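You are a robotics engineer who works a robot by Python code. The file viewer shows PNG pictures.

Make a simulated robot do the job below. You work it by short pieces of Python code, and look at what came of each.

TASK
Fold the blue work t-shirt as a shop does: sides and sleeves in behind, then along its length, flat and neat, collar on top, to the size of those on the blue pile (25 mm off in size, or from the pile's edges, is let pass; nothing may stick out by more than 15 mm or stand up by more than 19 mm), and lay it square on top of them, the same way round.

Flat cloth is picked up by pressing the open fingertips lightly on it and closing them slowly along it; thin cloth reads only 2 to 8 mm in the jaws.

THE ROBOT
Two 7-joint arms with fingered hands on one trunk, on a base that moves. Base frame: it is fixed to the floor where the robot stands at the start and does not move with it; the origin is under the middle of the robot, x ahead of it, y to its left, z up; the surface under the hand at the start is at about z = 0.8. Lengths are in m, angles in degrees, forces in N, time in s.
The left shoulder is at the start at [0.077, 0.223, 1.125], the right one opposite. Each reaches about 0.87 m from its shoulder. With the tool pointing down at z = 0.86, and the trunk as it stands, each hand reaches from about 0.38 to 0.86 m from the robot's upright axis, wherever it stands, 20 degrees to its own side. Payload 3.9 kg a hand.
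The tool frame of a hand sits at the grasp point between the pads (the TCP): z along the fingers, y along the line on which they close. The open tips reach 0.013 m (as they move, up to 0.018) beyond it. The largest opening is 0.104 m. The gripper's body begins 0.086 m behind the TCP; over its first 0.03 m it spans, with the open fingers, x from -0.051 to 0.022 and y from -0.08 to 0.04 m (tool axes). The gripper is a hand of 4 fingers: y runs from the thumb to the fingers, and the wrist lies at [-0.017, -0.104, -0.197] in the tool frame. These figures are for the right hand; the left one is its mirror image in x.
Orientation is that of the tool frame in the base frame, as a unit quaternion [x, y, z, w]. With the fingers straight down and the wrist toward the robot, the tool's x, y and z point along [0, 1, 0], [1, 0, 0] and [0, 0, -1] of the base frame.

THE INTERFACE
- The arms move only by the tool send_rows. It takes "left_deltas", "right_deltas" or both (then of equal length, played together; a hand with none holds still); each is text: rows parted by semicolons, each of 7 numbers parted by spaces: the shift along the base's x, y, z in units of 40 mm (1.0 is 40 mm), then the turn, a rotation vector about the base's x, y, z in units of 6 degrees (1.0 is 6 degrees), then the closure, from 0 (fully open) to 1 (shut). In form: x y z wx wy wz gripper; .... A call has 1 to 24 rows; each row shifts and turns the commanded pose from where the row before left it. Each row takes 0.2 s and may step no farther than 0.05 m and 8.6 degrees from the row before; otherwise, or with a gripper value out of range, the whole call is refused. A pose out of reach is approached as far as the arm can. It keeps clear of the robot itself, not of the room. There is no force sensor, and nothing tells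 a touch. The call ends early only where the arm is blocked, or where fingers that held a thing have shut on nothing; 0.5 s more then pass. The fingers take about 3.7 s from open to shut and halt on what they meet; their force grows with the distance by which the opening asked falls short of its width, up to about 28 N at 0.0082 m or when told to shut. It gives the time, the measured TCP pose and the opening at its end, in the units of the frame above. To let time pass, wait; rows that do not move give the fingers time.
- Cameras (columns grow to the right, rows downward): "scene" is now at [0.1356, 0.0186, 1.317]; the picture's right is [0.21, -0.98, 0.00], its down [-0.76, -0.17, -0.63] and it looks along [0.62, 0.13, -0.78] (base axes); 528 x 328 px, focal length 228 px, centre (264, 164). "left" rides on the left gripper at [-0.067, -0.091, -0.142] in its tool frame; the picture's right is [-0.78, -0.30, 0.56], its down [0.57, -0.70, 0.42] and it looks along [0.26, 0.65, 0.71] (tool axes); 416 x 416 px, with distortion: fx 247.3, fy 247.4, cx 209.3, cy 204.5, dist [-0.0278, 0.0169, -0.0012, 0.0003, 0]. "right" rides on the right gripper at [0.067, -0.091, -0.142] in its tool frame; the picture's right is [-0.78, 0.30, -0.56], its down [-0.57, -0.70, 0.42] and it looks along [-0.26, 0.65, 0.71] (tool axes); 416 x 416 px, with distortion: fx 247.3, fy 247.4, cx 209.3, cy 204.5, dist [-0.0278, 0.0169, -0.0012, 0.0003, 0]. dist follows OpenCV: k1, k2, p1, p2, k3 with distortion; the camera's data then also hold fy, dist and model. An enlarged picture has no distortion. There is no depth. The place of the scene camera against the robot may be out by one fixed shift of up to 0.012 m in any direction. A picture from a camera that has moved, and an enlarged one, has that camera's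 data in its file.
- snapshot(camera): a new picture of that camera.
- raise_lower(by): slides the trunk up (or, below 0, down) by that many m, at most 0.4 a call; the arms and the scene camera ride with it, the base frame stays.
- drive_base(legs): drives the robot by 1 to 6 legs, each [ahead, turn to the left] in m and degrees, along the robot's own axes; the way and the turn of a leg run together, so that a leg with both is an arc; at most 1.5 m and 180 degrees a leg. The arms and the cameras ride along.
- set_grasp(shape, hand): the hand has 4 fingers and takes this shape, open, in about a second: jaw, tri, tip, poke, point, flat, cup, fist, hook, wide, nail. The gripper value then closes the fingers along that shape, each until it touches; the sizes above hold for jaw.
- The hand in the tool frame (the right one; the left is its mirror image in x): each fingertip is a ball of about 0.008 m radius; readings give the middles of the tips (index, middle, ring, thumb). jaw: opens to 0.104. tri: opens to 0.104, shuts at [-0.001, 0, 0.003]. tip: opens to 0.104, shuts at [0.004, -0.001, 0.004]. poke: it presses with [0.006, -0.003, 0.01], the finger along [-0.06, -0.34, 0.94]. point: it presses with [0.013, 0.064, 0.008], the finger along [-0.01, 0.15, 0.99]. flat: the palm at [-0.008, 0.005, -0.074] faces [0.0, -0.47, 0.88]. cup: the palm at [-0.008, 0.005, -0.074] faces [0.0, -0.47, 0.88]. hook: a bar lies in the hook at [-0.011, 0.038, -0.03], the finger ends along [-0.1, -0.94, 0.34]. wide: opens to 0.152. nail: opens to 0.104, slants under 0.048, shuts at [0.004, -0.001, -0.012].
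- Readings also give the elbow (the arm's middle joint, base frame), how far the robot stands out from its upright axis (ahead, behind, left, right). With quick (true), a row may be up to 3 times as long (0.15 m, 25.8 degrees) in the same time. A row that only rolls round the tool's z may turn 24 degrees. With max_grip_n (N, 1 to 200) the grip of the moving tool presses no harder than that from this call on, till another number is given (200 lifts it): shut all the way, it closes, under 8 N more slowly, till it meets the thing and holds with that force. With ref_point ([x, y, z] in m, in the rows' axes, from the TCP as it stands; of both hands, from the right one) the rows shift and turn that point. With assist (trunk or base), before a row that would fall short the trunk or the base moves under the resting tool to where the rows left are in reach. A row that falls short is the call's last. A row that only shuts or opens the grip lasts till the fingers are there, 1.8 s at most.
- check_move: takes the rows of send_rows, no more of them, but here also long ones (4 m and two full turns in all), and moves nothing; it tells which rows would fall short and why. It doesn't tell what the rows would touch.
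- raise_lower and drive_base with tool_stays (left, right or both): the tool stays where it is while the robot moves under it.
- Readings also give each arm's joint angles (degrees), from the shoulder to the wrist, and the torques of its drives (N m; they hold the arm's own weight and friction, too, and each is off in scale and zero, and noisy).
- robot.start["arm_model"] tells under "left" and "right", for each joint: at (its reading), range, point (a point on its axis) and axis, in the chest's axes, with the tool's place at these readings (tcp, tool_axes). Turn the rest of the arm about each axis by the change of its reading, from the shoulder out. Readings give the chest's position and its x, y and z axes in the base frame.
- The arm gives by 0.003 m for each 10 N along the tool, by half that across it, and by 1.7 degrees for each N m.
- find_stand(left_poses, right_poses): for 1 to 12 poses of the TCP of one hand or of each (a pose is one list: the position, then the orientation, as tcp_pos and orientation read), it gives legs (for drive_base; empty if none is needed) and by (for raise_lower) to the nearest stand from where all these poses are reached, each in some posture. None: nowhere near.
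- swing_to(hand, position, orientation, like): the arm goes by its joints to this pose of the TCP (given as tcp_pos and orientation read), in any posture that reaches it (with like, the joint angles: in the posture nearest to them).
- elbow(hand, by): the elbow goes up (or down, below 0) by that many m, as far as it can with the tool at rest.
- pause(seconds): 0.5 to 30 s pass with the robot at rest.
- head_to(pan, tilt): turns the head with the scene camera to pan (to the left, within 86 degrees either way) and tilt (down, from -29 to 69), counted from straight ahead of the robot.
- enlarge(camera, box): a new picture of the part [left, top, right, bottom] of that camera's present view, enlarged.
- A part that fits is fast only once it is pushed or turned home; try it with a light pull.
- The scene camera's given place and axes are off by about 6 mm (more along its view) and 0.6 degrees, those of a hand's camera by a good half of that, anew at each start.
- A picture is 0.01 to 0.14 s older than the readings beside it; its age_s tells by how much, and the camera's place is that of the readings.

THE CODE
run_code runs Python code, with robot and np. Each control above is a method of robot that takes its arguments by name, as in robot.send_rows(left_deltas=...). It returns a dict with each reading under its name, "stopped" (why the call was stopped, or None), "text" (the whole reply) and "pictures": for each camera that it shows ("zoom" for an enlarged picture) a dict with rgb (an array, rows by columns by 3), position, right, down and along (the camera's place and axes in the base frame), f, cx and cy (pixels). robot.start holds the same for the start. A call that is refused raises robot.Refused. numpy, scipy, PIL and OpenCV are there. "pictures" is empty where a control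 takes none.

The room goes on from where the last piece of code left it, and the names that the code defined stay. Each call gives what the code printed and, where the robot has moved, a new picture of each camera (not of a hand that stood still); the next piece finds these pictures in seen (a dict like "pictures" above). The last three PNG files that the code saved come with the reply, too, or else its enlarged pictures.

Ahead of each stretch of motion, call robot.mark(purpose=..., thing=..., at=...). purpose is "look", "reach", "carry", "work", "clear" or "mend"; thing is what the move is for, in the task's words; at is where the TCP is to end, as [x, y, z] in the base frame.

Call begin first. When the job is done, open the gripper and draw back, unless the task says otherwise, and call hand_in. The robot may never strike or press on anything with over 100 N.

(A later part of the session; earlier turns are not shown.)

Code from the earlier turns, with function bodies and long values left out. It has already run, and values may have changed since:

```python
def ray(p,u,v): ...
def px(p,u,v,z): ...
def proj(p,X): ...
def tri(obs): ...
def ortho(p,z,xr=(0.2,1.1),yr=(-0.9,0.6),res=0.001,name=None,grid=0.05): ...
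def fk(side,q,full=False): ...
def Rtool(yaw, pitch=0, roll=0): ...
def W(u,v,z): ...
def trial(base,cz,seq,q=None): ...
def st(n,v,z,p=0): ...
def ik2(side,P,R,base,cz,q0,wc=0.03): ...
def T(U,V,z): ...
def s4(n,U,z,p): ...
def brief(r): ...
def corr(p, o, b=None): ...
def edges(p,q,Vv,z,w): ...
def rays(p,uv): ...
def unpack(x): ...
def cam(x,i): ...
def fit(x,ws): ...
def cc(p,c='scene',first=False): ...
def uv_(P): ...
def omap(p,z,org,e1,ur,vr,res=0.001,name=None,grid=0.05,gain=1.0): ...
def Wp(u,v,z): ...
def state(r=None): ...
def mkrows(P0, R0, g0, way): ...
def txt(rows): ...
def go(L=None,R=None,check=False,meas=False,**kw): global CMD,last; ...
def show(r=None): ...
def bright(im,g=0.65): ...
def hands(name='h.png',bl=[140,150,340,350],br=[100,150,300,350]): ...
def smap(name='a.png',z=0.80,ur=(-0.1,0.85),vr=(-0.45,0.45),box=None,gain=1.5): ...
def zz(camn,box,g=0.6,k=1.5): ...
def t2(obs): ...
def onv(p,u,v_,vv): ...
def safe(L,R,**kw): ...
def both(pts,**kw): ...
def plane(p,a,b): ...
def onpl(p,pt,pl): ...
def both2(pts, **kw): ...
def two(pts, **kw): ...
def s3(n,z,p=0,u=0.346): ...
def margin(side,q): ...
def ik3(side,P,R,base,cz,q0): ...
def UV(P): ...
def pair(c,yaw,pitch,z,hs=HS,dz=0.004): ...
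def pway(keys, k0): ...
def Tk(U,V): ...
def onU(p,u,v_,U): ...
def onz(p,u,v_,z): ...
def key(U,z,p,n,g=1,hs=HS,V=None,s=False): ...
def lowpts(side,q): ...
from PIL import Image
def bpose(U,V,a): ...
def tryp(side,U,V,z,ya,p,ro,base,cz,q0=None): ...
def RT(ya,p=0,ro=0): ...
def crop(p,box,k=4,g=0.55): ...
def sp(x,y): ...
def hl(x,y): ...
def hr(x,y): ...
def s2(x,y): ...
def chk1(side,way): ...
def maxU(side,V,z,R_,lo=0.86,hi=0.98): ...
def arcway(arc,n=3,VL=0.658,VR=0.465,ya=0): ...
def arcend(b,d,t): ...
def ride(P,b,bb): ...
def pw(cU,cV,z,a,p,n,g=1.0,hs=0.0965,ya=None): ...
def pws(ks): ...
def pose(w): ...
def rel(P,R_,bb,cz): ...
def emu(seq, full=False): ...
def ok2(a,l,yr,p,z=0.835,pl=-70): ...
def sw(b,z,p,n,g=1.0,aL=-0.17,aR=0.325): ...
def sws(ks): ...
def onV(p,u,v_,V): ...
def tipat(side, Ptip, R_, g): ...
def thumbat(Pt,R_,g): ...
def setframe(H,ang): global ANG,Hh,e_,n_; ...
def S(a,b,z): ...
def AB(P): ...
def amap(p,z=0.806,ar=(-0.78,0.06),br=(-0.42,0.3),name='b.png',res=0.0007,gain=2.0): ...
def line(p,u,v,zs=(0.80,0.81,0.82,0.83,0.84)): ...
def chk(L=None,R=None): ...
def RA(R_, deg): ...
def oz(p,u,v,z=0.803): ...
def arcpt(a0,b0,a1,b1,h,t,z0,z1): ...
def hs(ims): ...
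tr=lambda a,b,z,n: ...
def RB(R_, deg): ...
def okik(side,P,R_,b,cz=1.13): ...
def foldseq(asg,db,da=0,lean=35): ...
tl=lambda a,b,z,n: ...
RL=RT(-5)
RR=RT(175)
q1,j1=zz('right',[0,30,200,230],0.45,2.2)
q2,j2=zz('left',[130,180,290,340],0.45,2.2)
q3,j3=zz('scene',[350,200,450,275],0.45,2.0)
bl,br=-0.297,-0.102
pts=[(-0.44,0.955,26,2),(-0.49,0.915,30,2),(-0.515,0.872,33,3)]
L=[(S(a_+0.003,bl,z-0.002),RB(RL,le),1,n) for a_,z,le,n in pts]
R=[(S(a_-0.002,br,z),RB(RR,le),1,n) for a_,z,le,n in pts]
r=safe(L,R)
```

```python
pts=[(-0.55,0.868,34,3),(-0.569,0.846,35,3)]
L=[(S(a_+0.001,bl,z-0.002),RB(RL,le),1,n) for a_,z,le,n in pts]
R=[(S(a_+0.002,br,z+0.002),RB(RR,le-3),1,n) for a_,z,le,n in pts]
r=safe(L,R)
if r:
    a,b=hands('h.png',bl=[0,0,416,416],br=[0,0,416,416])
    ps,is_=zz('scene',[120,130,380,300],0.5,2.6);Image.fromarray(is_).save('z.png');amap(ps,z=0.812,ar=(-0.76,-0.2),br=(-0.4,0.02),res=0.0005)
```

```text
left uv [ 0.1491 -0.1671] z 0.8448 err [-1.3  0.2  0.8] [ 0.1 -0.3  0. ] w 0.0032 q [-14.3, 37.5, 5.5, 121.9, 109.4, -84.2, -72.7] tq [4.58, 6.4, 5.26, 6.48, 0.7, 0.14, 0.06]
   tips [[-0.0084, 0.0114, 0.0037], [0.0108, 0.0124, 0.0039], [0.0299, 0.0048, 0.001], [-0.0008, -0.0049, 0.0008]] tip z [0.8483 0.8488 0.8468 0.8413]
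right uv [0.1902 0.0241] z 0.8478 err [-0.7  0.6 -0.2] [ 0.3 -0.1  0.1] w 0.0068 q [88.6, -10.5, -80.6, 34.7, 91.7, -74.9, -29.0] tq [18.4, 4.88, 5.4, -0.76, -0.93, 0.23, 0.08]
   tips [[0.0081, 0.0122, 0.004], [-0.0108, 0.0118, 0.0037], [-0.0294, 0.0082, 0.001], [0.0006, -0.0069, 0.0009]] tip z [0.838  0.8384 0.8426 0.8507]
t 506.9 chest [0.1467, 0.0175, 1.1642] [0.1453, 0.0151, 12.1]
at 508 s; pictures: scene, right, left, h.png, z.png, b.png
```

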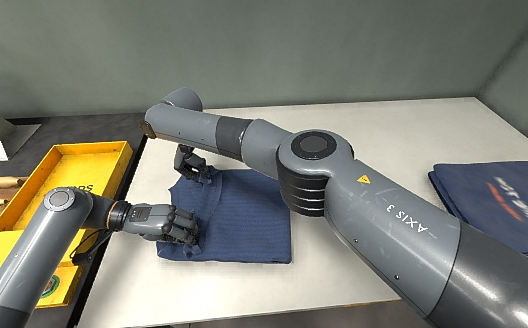

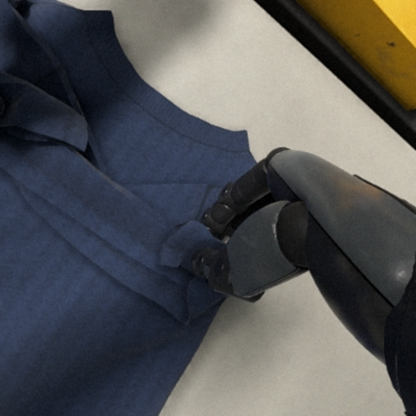

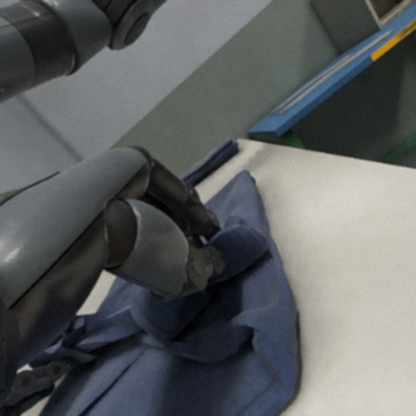

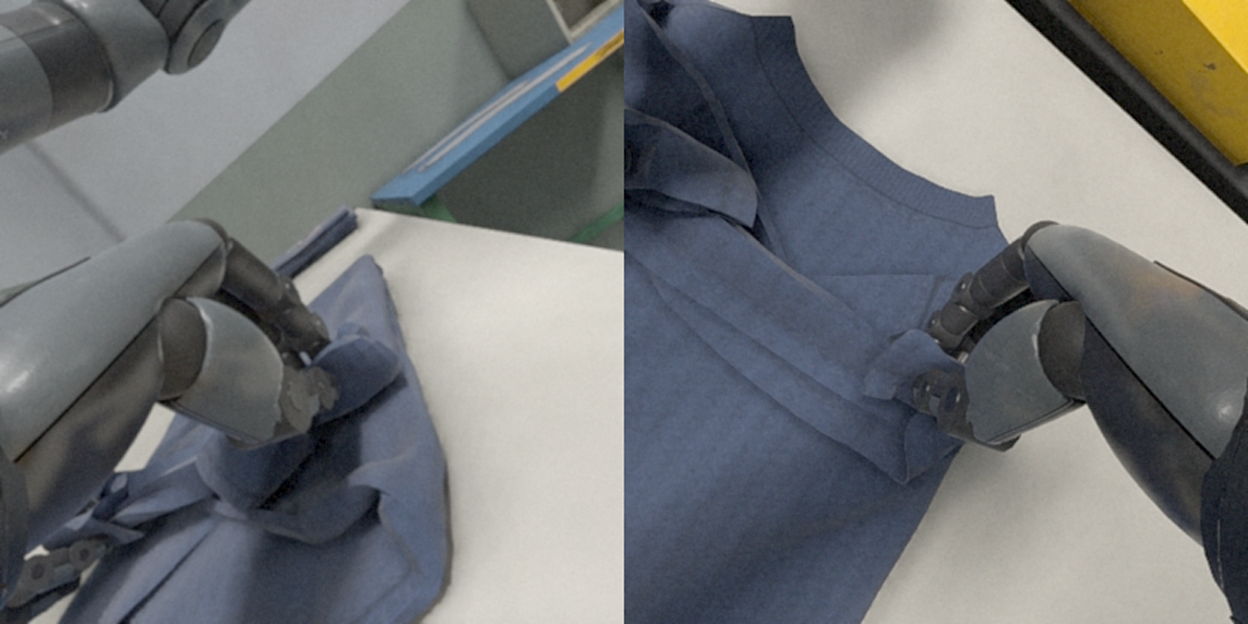

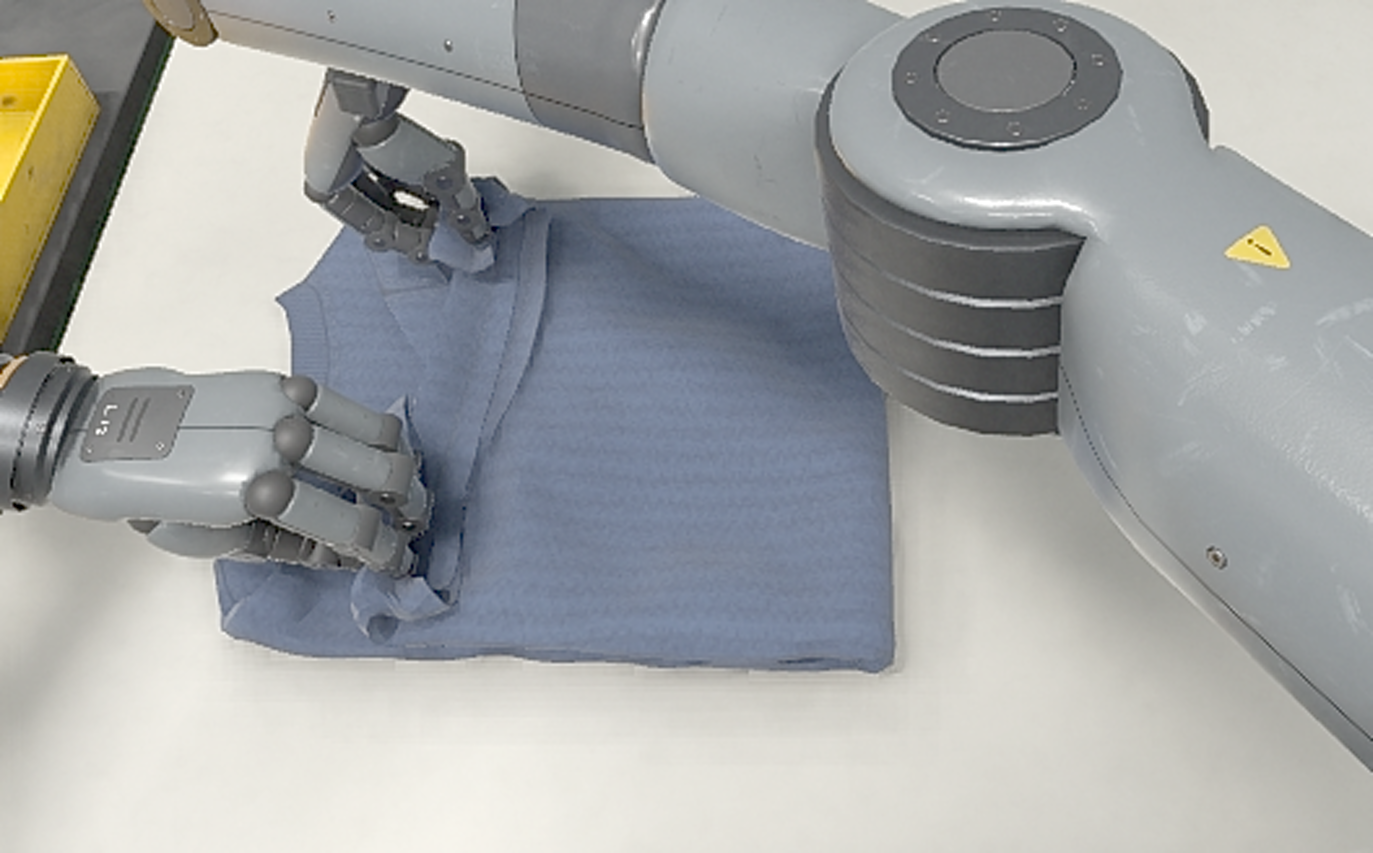

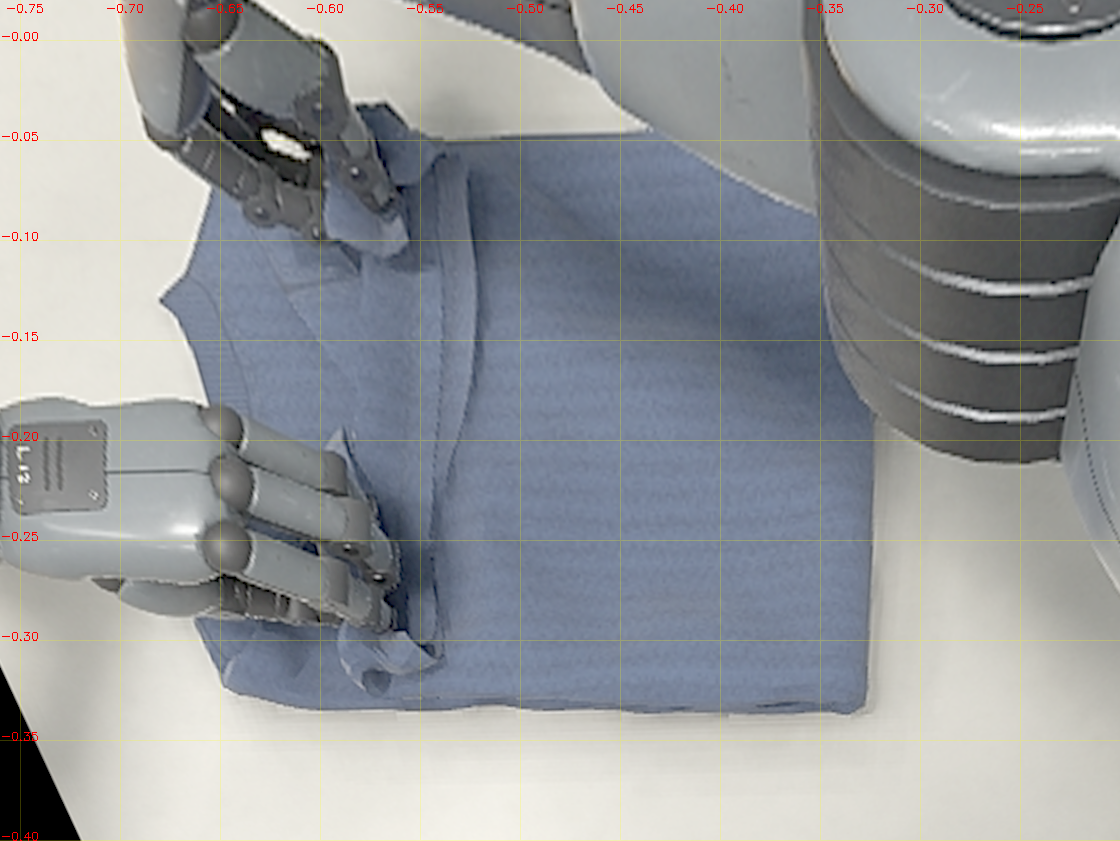

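```python
robot.mark(purpose='clear',thing='hem of the blue work t-shirt',at=list(map(float,S(-0.55,-0.29,0.905))))
L=[(S(-0.568,bl,0.848),RB(RL,33),0.75,5),(S(-0.566,bl,0.862),RB(RL,27),0.5,5),(S(-0.56,bl,0.90),RB(RL,12),0.4,3),(S(-0.54,-0.285,0.915),RB(RT(0),-10),0.3,4)]
R=[(S(-0.567,br,0.852),RB(RR,30),0.75,5),(S(-0.565,br,0.865),RB(RR,25),0.5,5),(S(-0.56,br,0.905),RB(RR,10),0.4,3),(S(-0.535,-0.105,0.92),RB(RT(168),-12),0.3,4)]
r=safe(L,R)
if r:
    a,b=hands('h.png',bl=[0,0,416,416],br=[0,0,416,416])
    ps,is_=zz('scene',[120,130,380,300],0.5,2.6);Image.fromarray(is_).save('z.png');amap(ps,z=0.825,ar=(-0.76,-0.2),br=(-0.4,0.02),res=0.0005)
```

```text
left uv [ 0.1802 -0.1613] z 0.9166 err [-0.9 -1.   1.6] [ 0.  -0.2 -0.2] w 0.0732 q [9.4, 41.5, -13.6, 143.9, 69.5, -101.8, -24.8] tq [8.05, 3.27, 5.29, 4.77, -0.34, 0.6, -0.03]
   tips [[-0.011, 0.0433, 0.0036], [0.0106, 0.044, 0.0032], [0.0331, 0.0442, 0.0], [0.0, -0.045, 0.0025]] tip z [0.9054 0.9061 0.9096 0.9219]
right uv [0.2211 0.0139] z 0.9208 err [-1.2  0.2  0.8] [0.2 0.1 0.3] w 0.0736 q [71.8, 34.5, -69.3, 93.2, 93.8, -41.8, -18.4] tq [19.0, 3.43, 11.5, 0.91, -0.66, 0.79, 0.14]
   tips [[0.0114, 0.0444, 0.0039], [-0.0113, 0.0443, 0.0039], [-0.0333, 0.0439, 0.0018], [0.0004, -0.0443, 0.0031]] tip z [0.9266 0.926  0.9274 0.9085]
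t 512.4 chest [0.1462, 0.0173, 1.1628] [0.1453, 0.0151, 12.1]
at 512 s; pictures: scene, right, left, h.png, z.png, b.png
```

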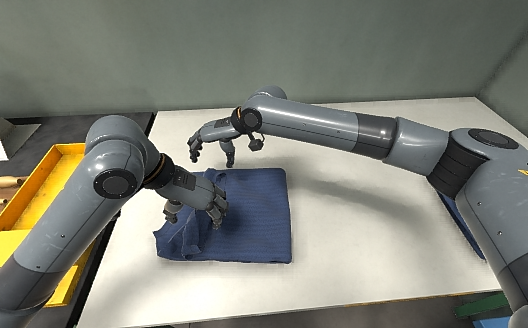

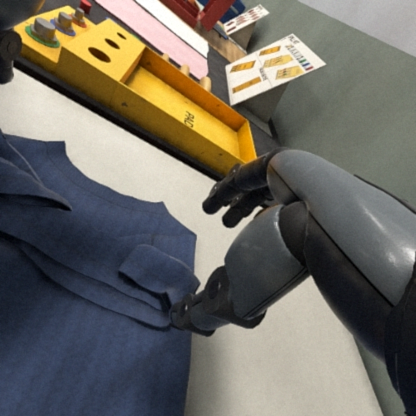

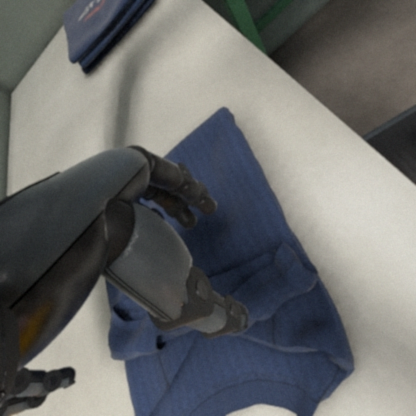

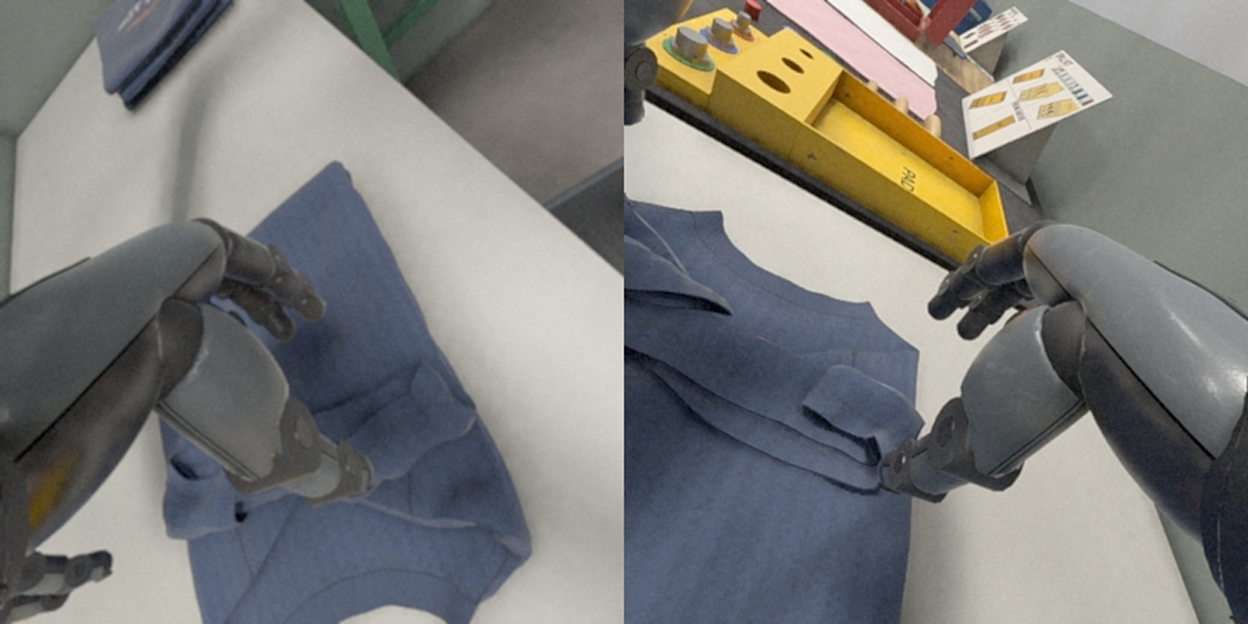

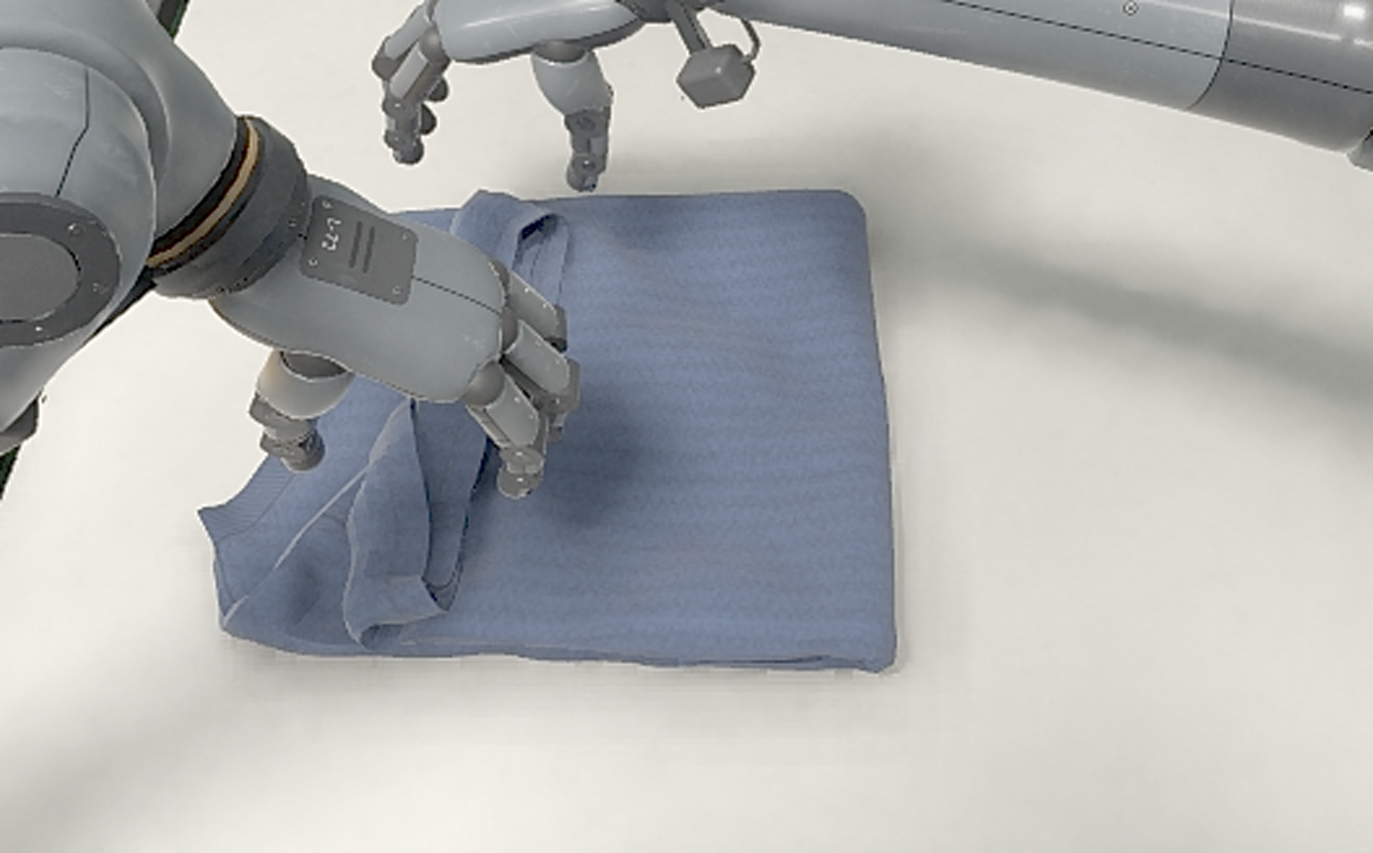

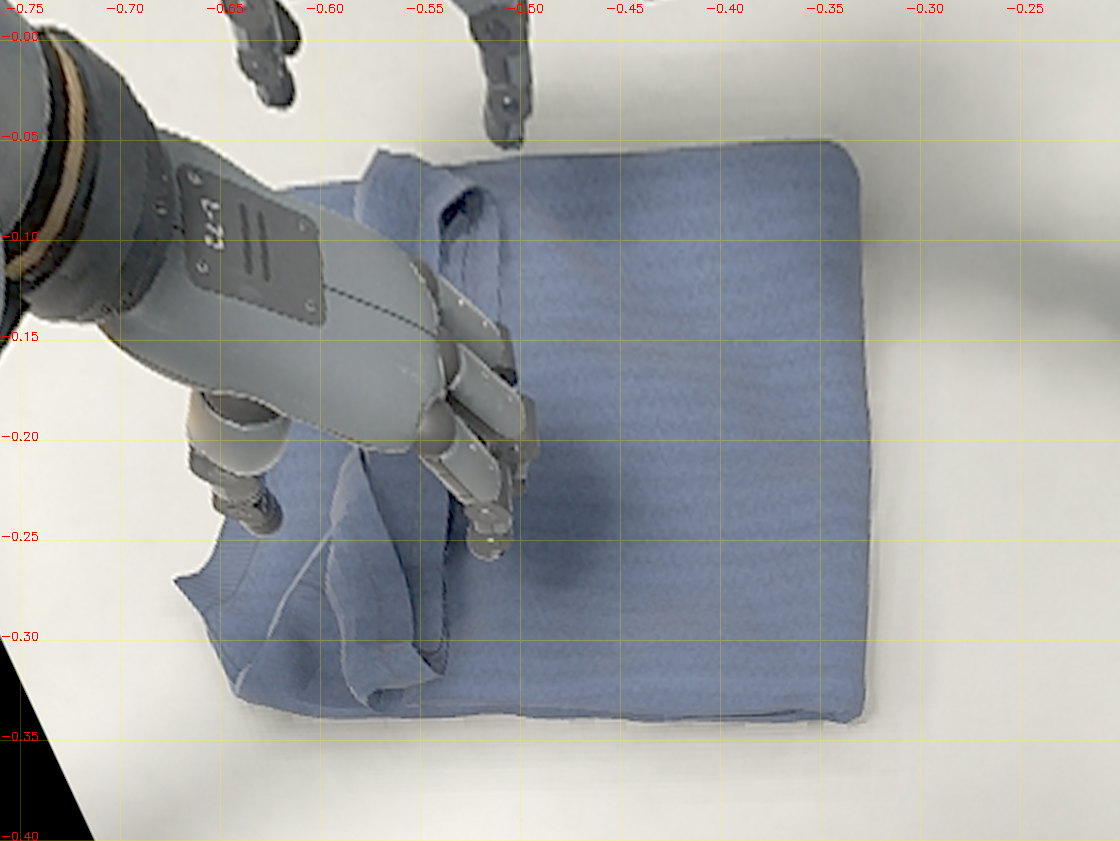

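```python
q1,j1=zz('scene',[180,160,250,210],0.5,1.7)
q2,j2=zz('right',[90,230,210,350],0.5,2.0)
Image.fromarray(hs([j1,j2])).save('z.png')
q3,j3=zz('scene',[160,220,240,270],0.5,1.7)
q4,j4=zz('left',[200,210,340,350],0.5,2.0)
Image.fromarray(hs([j3,j4])).save('z2.png');print(j1.shape,j3.shape)
```

```text
(558, 898, 3) (558, 898, 3)
at 512 s; pictures: z.png, z2.png
```

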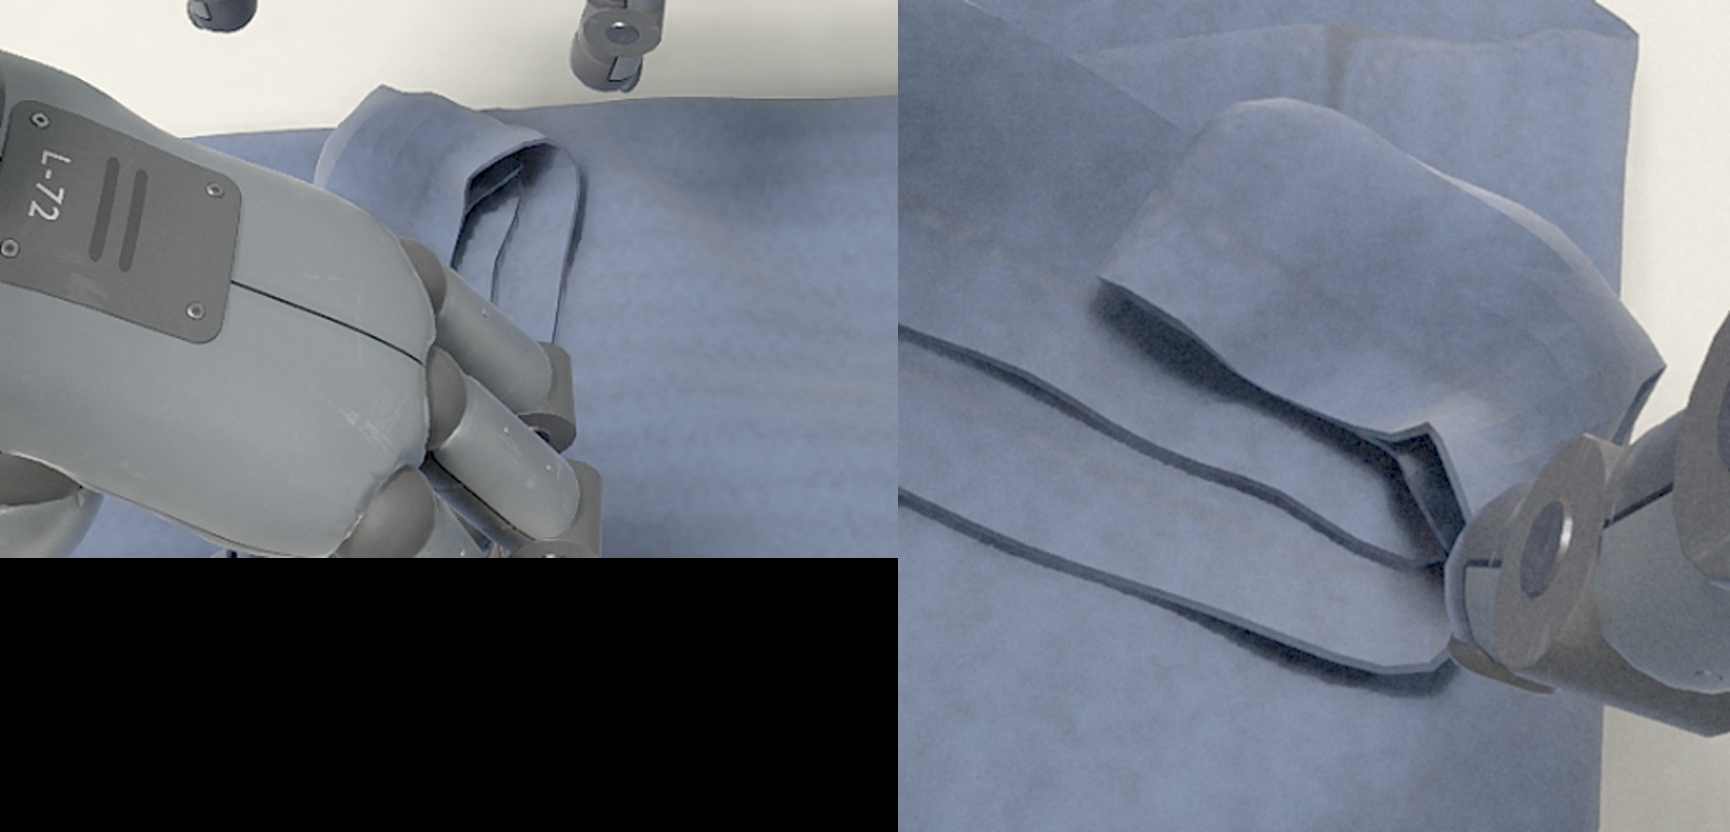

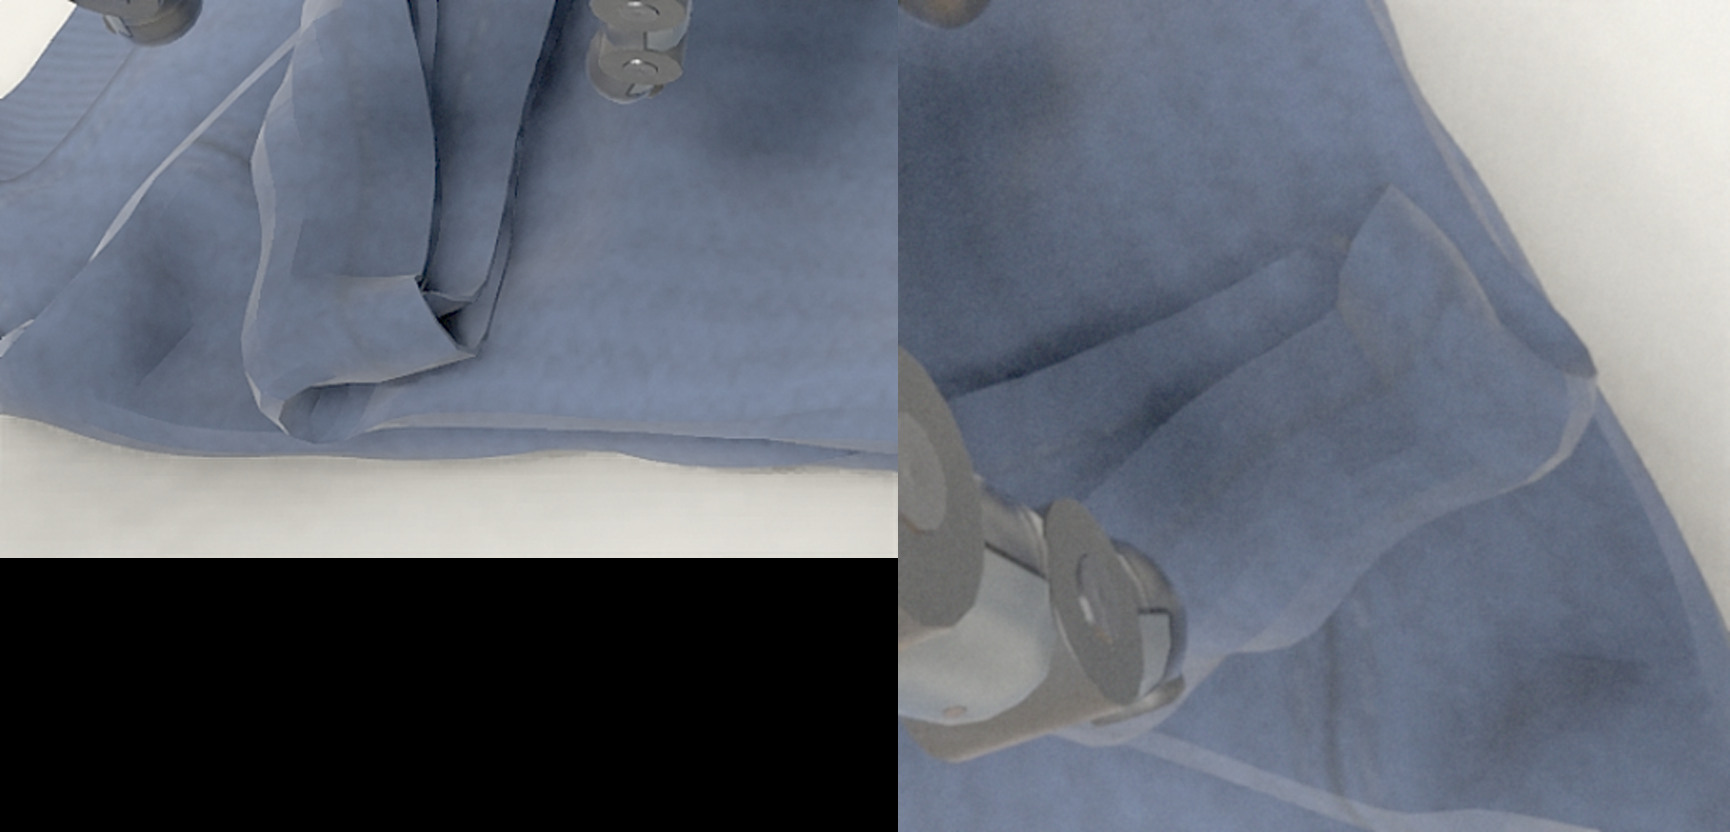

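```python
Q1,Q2,Q3,Q4=cc(q1),cc(q2,'right'),cc(q3),cc(q4,'left')
for nm,obs in dict(farcrease=[(Q1,383/1.7,87/1.7),(Q2,(1663-898)/2,368/2)],farhemtop=[(Q1,470/1.7,178/1.7),(Q2,(1428-898)/2,425/2)],faredge=[(Q1,578/1.7,175/1.7),(Q2,(1432-898)/2,668/2)],far2=[(Q1,520/1.7,175/1.7),(Q2,(1425-898)/2,565/2)],
   nearcorner=[(Q3,476/1.7,353/1.7),(Q4,(1392-898)/2,185/2)],neartop=[(Q3,417/1.7,278/1.7),(Q4,(1338-898)/2,300/2)],nearcrease=[(Q3,282/1.7,425/1.7),(Q4,(1594-898)/2,378/2)]).items():
    X,e=tri(obs);print(nm,AB(X[None]),e)
```

```text
farcrease [[-0.5711 -0.0522  0.8246]] [array([-1.5, -2.9]), array([-4.3,  2. ])]
farhemtop [[-0.5375 -0.0966  0.8387]] [array([-1.6, -1.9]), array([-3.4,  2.5])]
faredge [[-0.5133 -0.0813  0.8225]] [array([-3.2, -2.8]), array([-5.6,  5.6])]
far2 [[-0.5267 -0.0856  0.8252]] [array([0.1, 0.1]), array([ 0.2, -0.2])]
nearcorner [[-0.5335 -0.3196  0.8405]] [array([ 4.6, -9.2]), array([10.8, -0.4])]
neartop [[-0.5474 -0.3056  0.846 ]] [array([  5. , -11.1]), array([13.2, -0.8])]
nearcrease [[-0.5713 -0.3324  0.8341]] [array([  7.3, -10.3]), array([14.5,  1.4])]
at 512 s; pictures: none, as the robot has not moved
```

```python
RL=RT(2,-20);RR=RT(166,24);gl=0.2;gr=0.12
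tl=lambda a,b,z,n:(tipat('left',S(a,b,z),RL,gl),RL,gl,n)
tr=lambda a,b,z,n:(thumbat(S(a,b,z),RR,gr),RR,gr,n)
L=[tl(-0.505,-0.283,0.865,4),tl(-0.508,-0.283,0.8255,4),tl(-0.54,-0.283,0.8265,4),tl(-0.56,-0.283,0.836,2)]
R=[tr(-0.485,-0.102,0.865,4),tr(-0.488,-0.102,0.8255,4),tr(-0.52,-0.102,0.826,4),tr(-0.545,-0.102,0.836,2)]
robot.mark(purpose='work',thing='turned-back hem of the blue work t-shirt',at=list(map(float,tl(-0.66,-0.283,0.832,1)[0])))
r=safe(L,R)
if r:
    a,b=hands('h.png',bl=[60,100,376,416],br=[40,100,356,416])
    ps,is_=zz('scene',[120,130,380,300],0.5,2.6);Image.fromarray(is_).save('z.png')
```

```text
left uv [ 0.1156 -0.1622] z 0.8587 err [-0.5 -1.4  2. ] [-0.2 -0.2  0. ] w 0.084 q [0.4, 48.7, -15.3, 142.4, 61.9, -99.3, -30.3] tq [6.63, 4.86, 5.72, 5.39, -0.43, 0.29, -0.01]
   tips [[-0.0109, 0.0485, 0.0039], [0.0111, 0.0493, 0.0039], [0.0342, 0.049, 0.0003], [-0.0001, -0.0496, 0.0027]] tip z [0.8386 0.8384 0.842  0.8729]
right uv [0.167  0.0355] z 0.8612 err [-1.6  0.   0.5] [-0.1  0.1  0.3] w 0.0912 q [63.4, 24.3, -69.7, 83.2, 91.7, -27.4, -27.7] tq [17.85, 2.36, 10.79, 2.96, -0.69, 0.98, 0.14]
   tips [[0.0119, 0.0534, 0.0041], [-0.0105, 0.0531, 0.0041], [-0.0344, 0.0529, 0.0018], [-0.0001, -0.0551, 0.003]] tip z [0.8791 0.8789 0.8809 0.8361]
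t 515.7 chest [0.1463, 0.0172, 1.1628] [0.1453, 0.0151, 12.1]
at 516 s; pictures: scene, right, left, h.png, z.png
```

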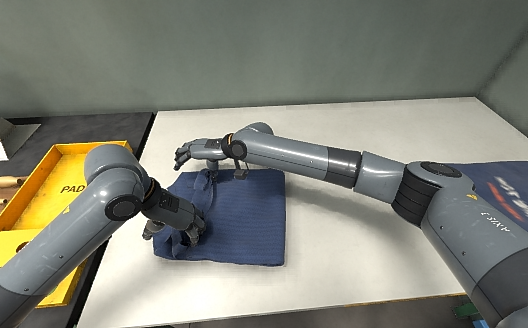

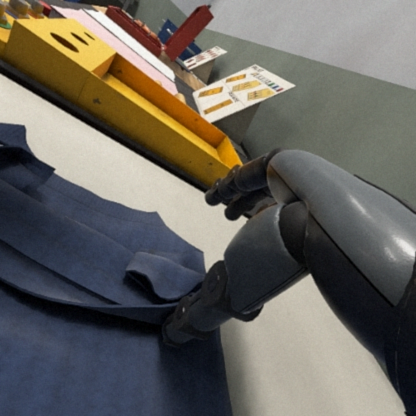

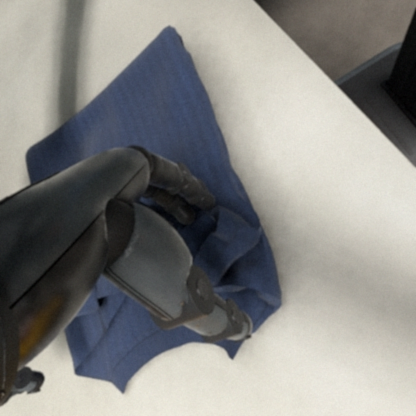

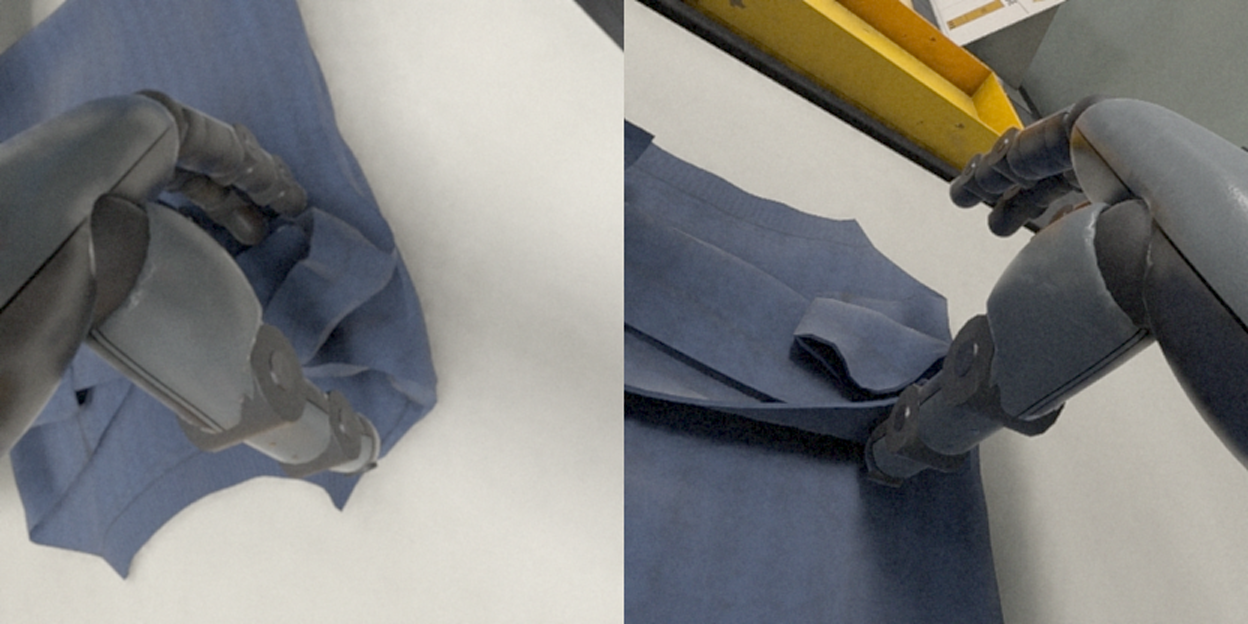

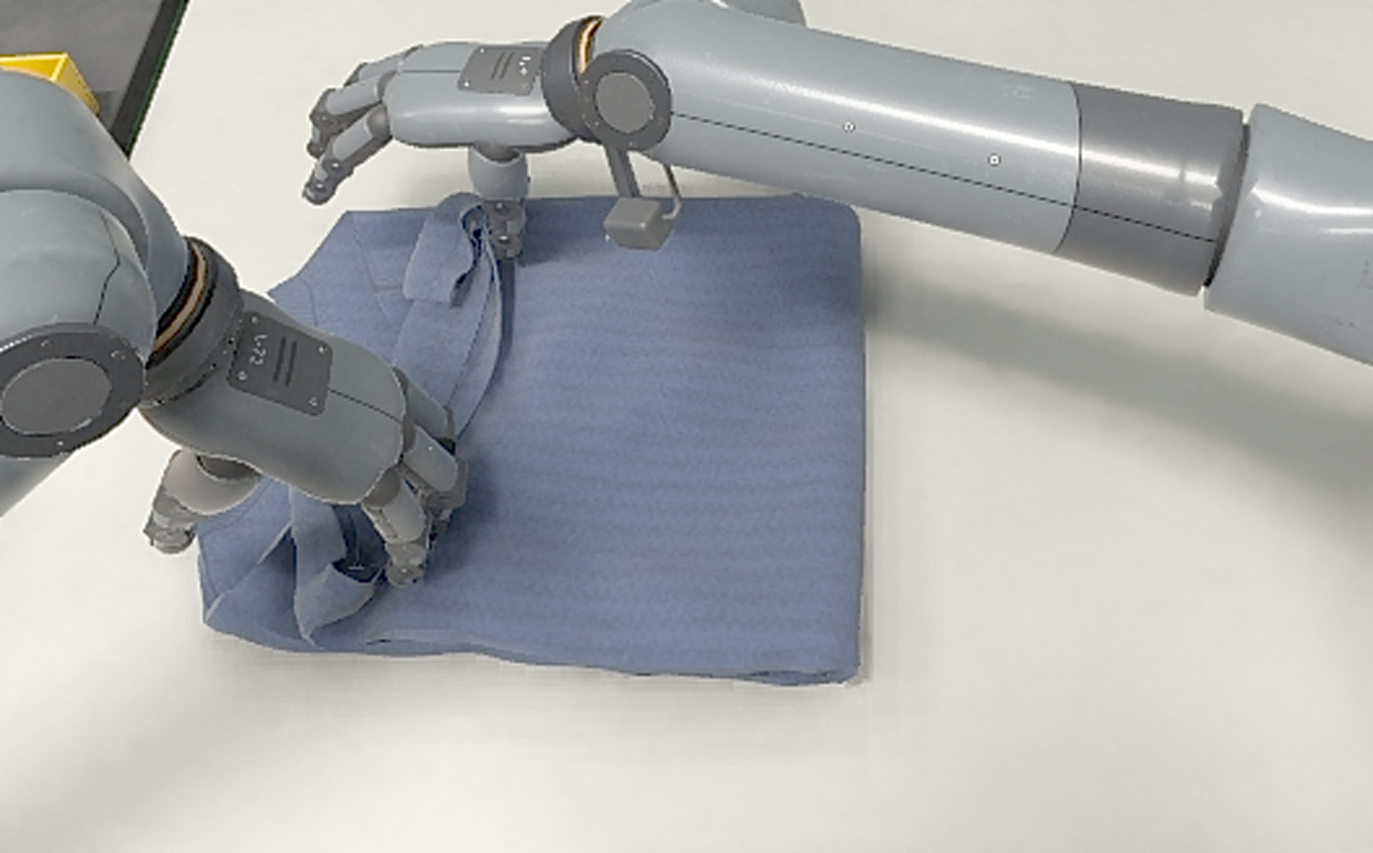

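```python
L=[tl(-0.585,-0.283,0.851,2),tl(-0.615,-0.283,0.856,3),tl(-0.645,-0.283,0.848,3),tl(-0.668,-0.283,0.838,2)]
R=[tr(-0.57,-0.102,0.85,2),tr(-0.60,-0.102,0.856,3),tr(-0.632,-0.102,0.848,3),tr(-0.658,-0.102,0.836,2)]
r=safe(L,R)
if r:
    a,b=hands('h.png',bl=[60,100,376,416],br=[40,100,356,416])
    ps,is_=zz('scene',[120,130,380,300],0.5,2.6);Image.fromarray(is_).save('z.png')
```

```text
left uv [ 0.0103 -0.1395] z 0.8606 err [ 0.  -1.6  1.9] [-0.1 -0.1  0. ] w 0.084 q [-11.5, 55.7, 4.3, 137.2, 73.4, -96.9, -46.2] tq [6.27, 7.44, 6.14, 5.02, -0.53, 0.23, 0.05]
   tips [[-0.0109, 0.0485, 0.0039], [0.0111, 0.0493, 0.0039], [0.0342, 0.049, 0.0003], [-0.0001, -0.0496, 0.0027]] tip z [0.8405 0.8402 0.8437 0.8749]
right uv [0.057  0.0586] z 0.8603 err [-1.6 -0.6 -0.4] [0.  0.2 0.3] w 0.0912 q [70.4, 2.1, -69.0, 58.4, 93.5, -27.3, -31.1] tq [17.95, 1.17, 8.72, 2.84, -0.66, 0.94, 0.15]
   tips [[0.0119, 0.0534, 0.0041], [-0.0105, 0.0531, 0.0041], [-0.0344, 0.0529, 0.0018], [-0.0001, -0.0551, 0.003]] tip z [0.8783 0.8781 0.8801 0.8351]
t 518.5 chest [0.1461, 0.0173, 1.1624] [0.1453, 0.0151, 12.1]
at 519 s; pictures: scene, right, left, h.png, z.png
```

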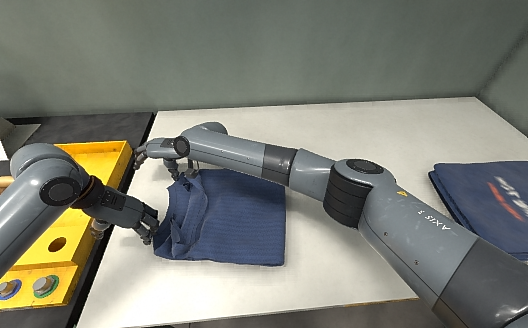

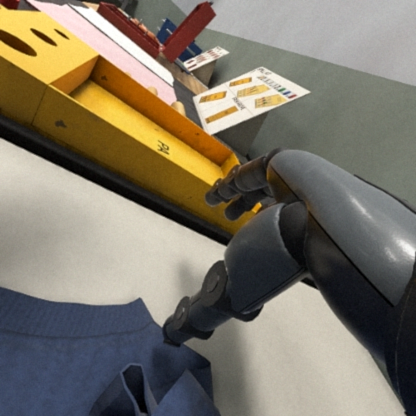

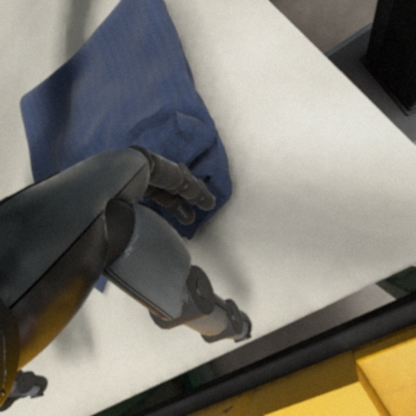

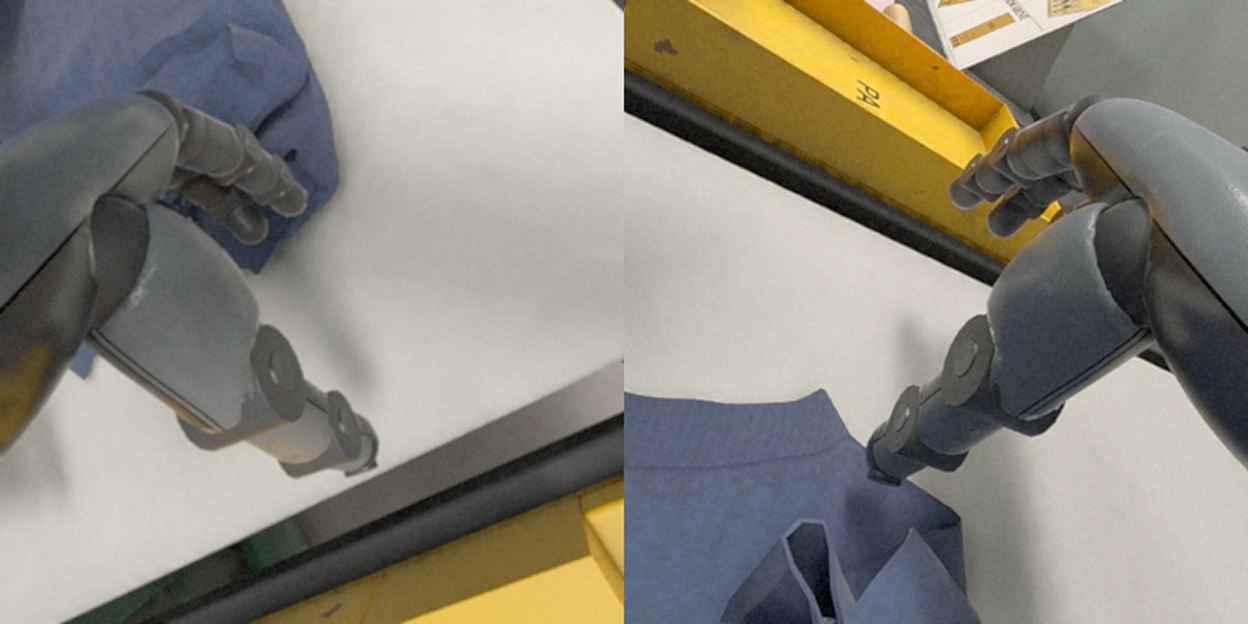

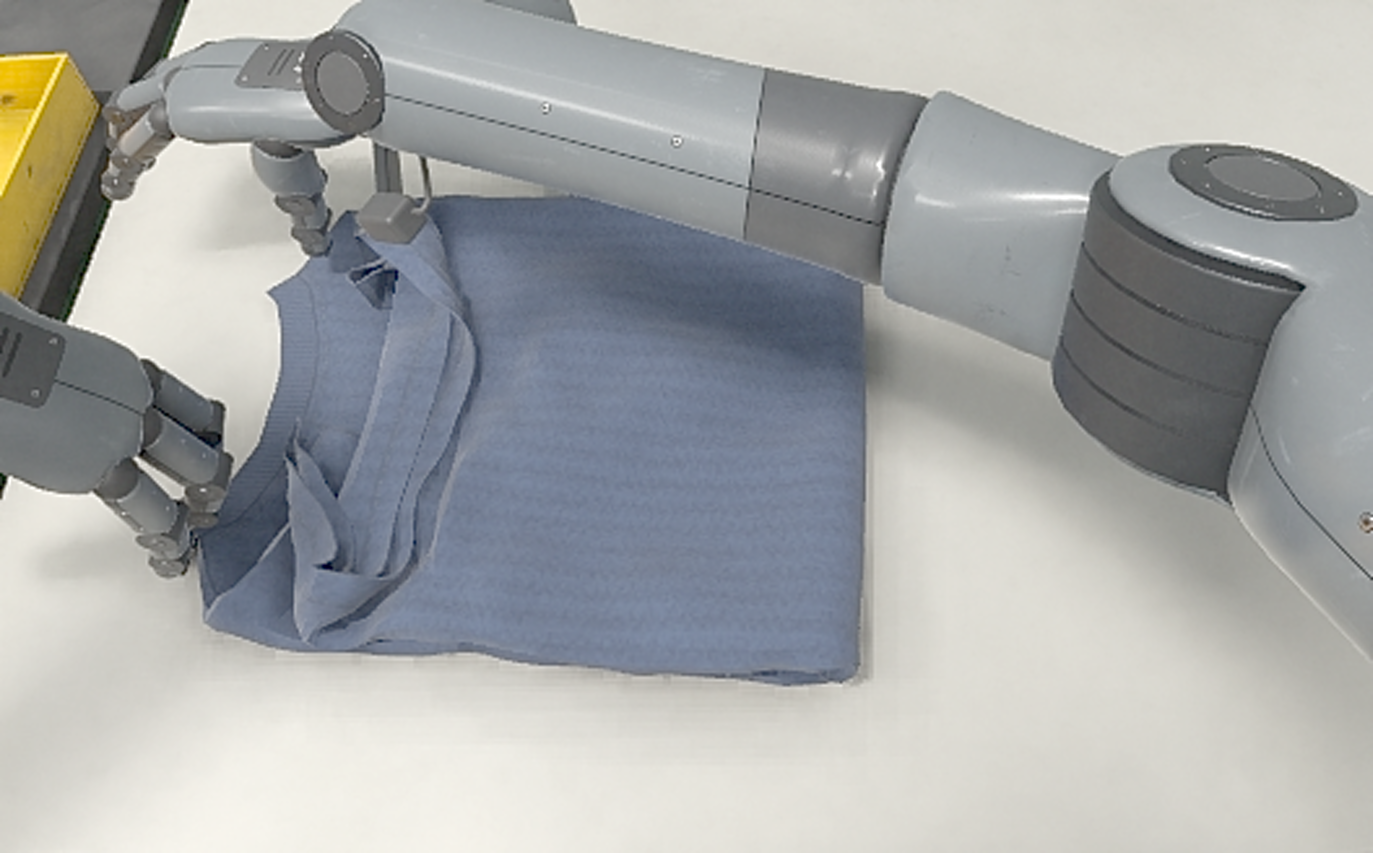

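```python
RR=RT(160,24)
L=[(S(-0.73,-0.29,0.90),RT(6,-14),0.25,3),(S(-0.73,-0.27,0.94),RT(15,-5),0.3,7)]
R=[(thumbat(S(-0.655,-0.105,0.885),RT(166,24),gr),RT(166,24),gr,3),tr(-0.52,-0.2,0.89,4),tr(-0.505,-0.225,0.862,3)]
robot.mark(purpose='mend',thing='turned-back hem of the blue work t-shirt',at=list(map(float,tr(-0.51,-0.23,0.826,1)[0])))
r=safe(L,R)
if r:
    q2,j2=zz('right',[0,150,266,416],0.5,2.2);Image.fromarray(j2).save('z2.png')
    q1,j1=zz('scene',[140,160,260,275],0.5,2.4);Image.fromarray(j1).save('z.png')
    q4,j4=zz('left',[130,60,400,330],0.5,2.2);Image.fromarray(j4).save('h.png')
```

```text
left uv [-0.0017 -0.1065] z 0.9421 err [ 0.2 -1.5  2.1] [ 0.  -0.1 -0.2] w 0.0728 q [-8.6, 52.9, 23.0, 131.9, 90.9, -98.4, -39.5] tq [5.77, 8.13, 6.55, 3.74, -0.25, 0.52, -0.01]
   tips [[-0.0108, 0.0441, 0.0039], [0.0106, 0.0444, 0.0038], [0.0324, 0.0444, 0.0005], [0.0005, -0.0453, 0.0027]] tip z [0.9344 0.9345 0.9378 0.9433]
right uv [ 0.1834 -0.0886] z 0.8872 err [-1.4 -0.6  0.5] [ 0.1 -0.2  0.1] w 0.0916 q [48.6, 38.8, -71.8, 117.7, 39.5, -30.0, 19.9] tq [14.1, 0.81, 9.97, 3.97, -0.86, 0.91, 0.1]
   tips [[0.0119, 0.0534, 0.0041], [-0.0105, 0.0531, 0.0041], [-0.0344, 0.0529, 0.0018], [-0.0001, -0.0551, 0.003]] tip z [0.9052 0.9052 0.9073 0.8619]
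t 521.1 chest [0.1462, 0.0173, 1.1631] [0.1453, 0.0151, 12.1]
at 521 s; pictures: scene, right, left, z2.png, z.png, h.png
```

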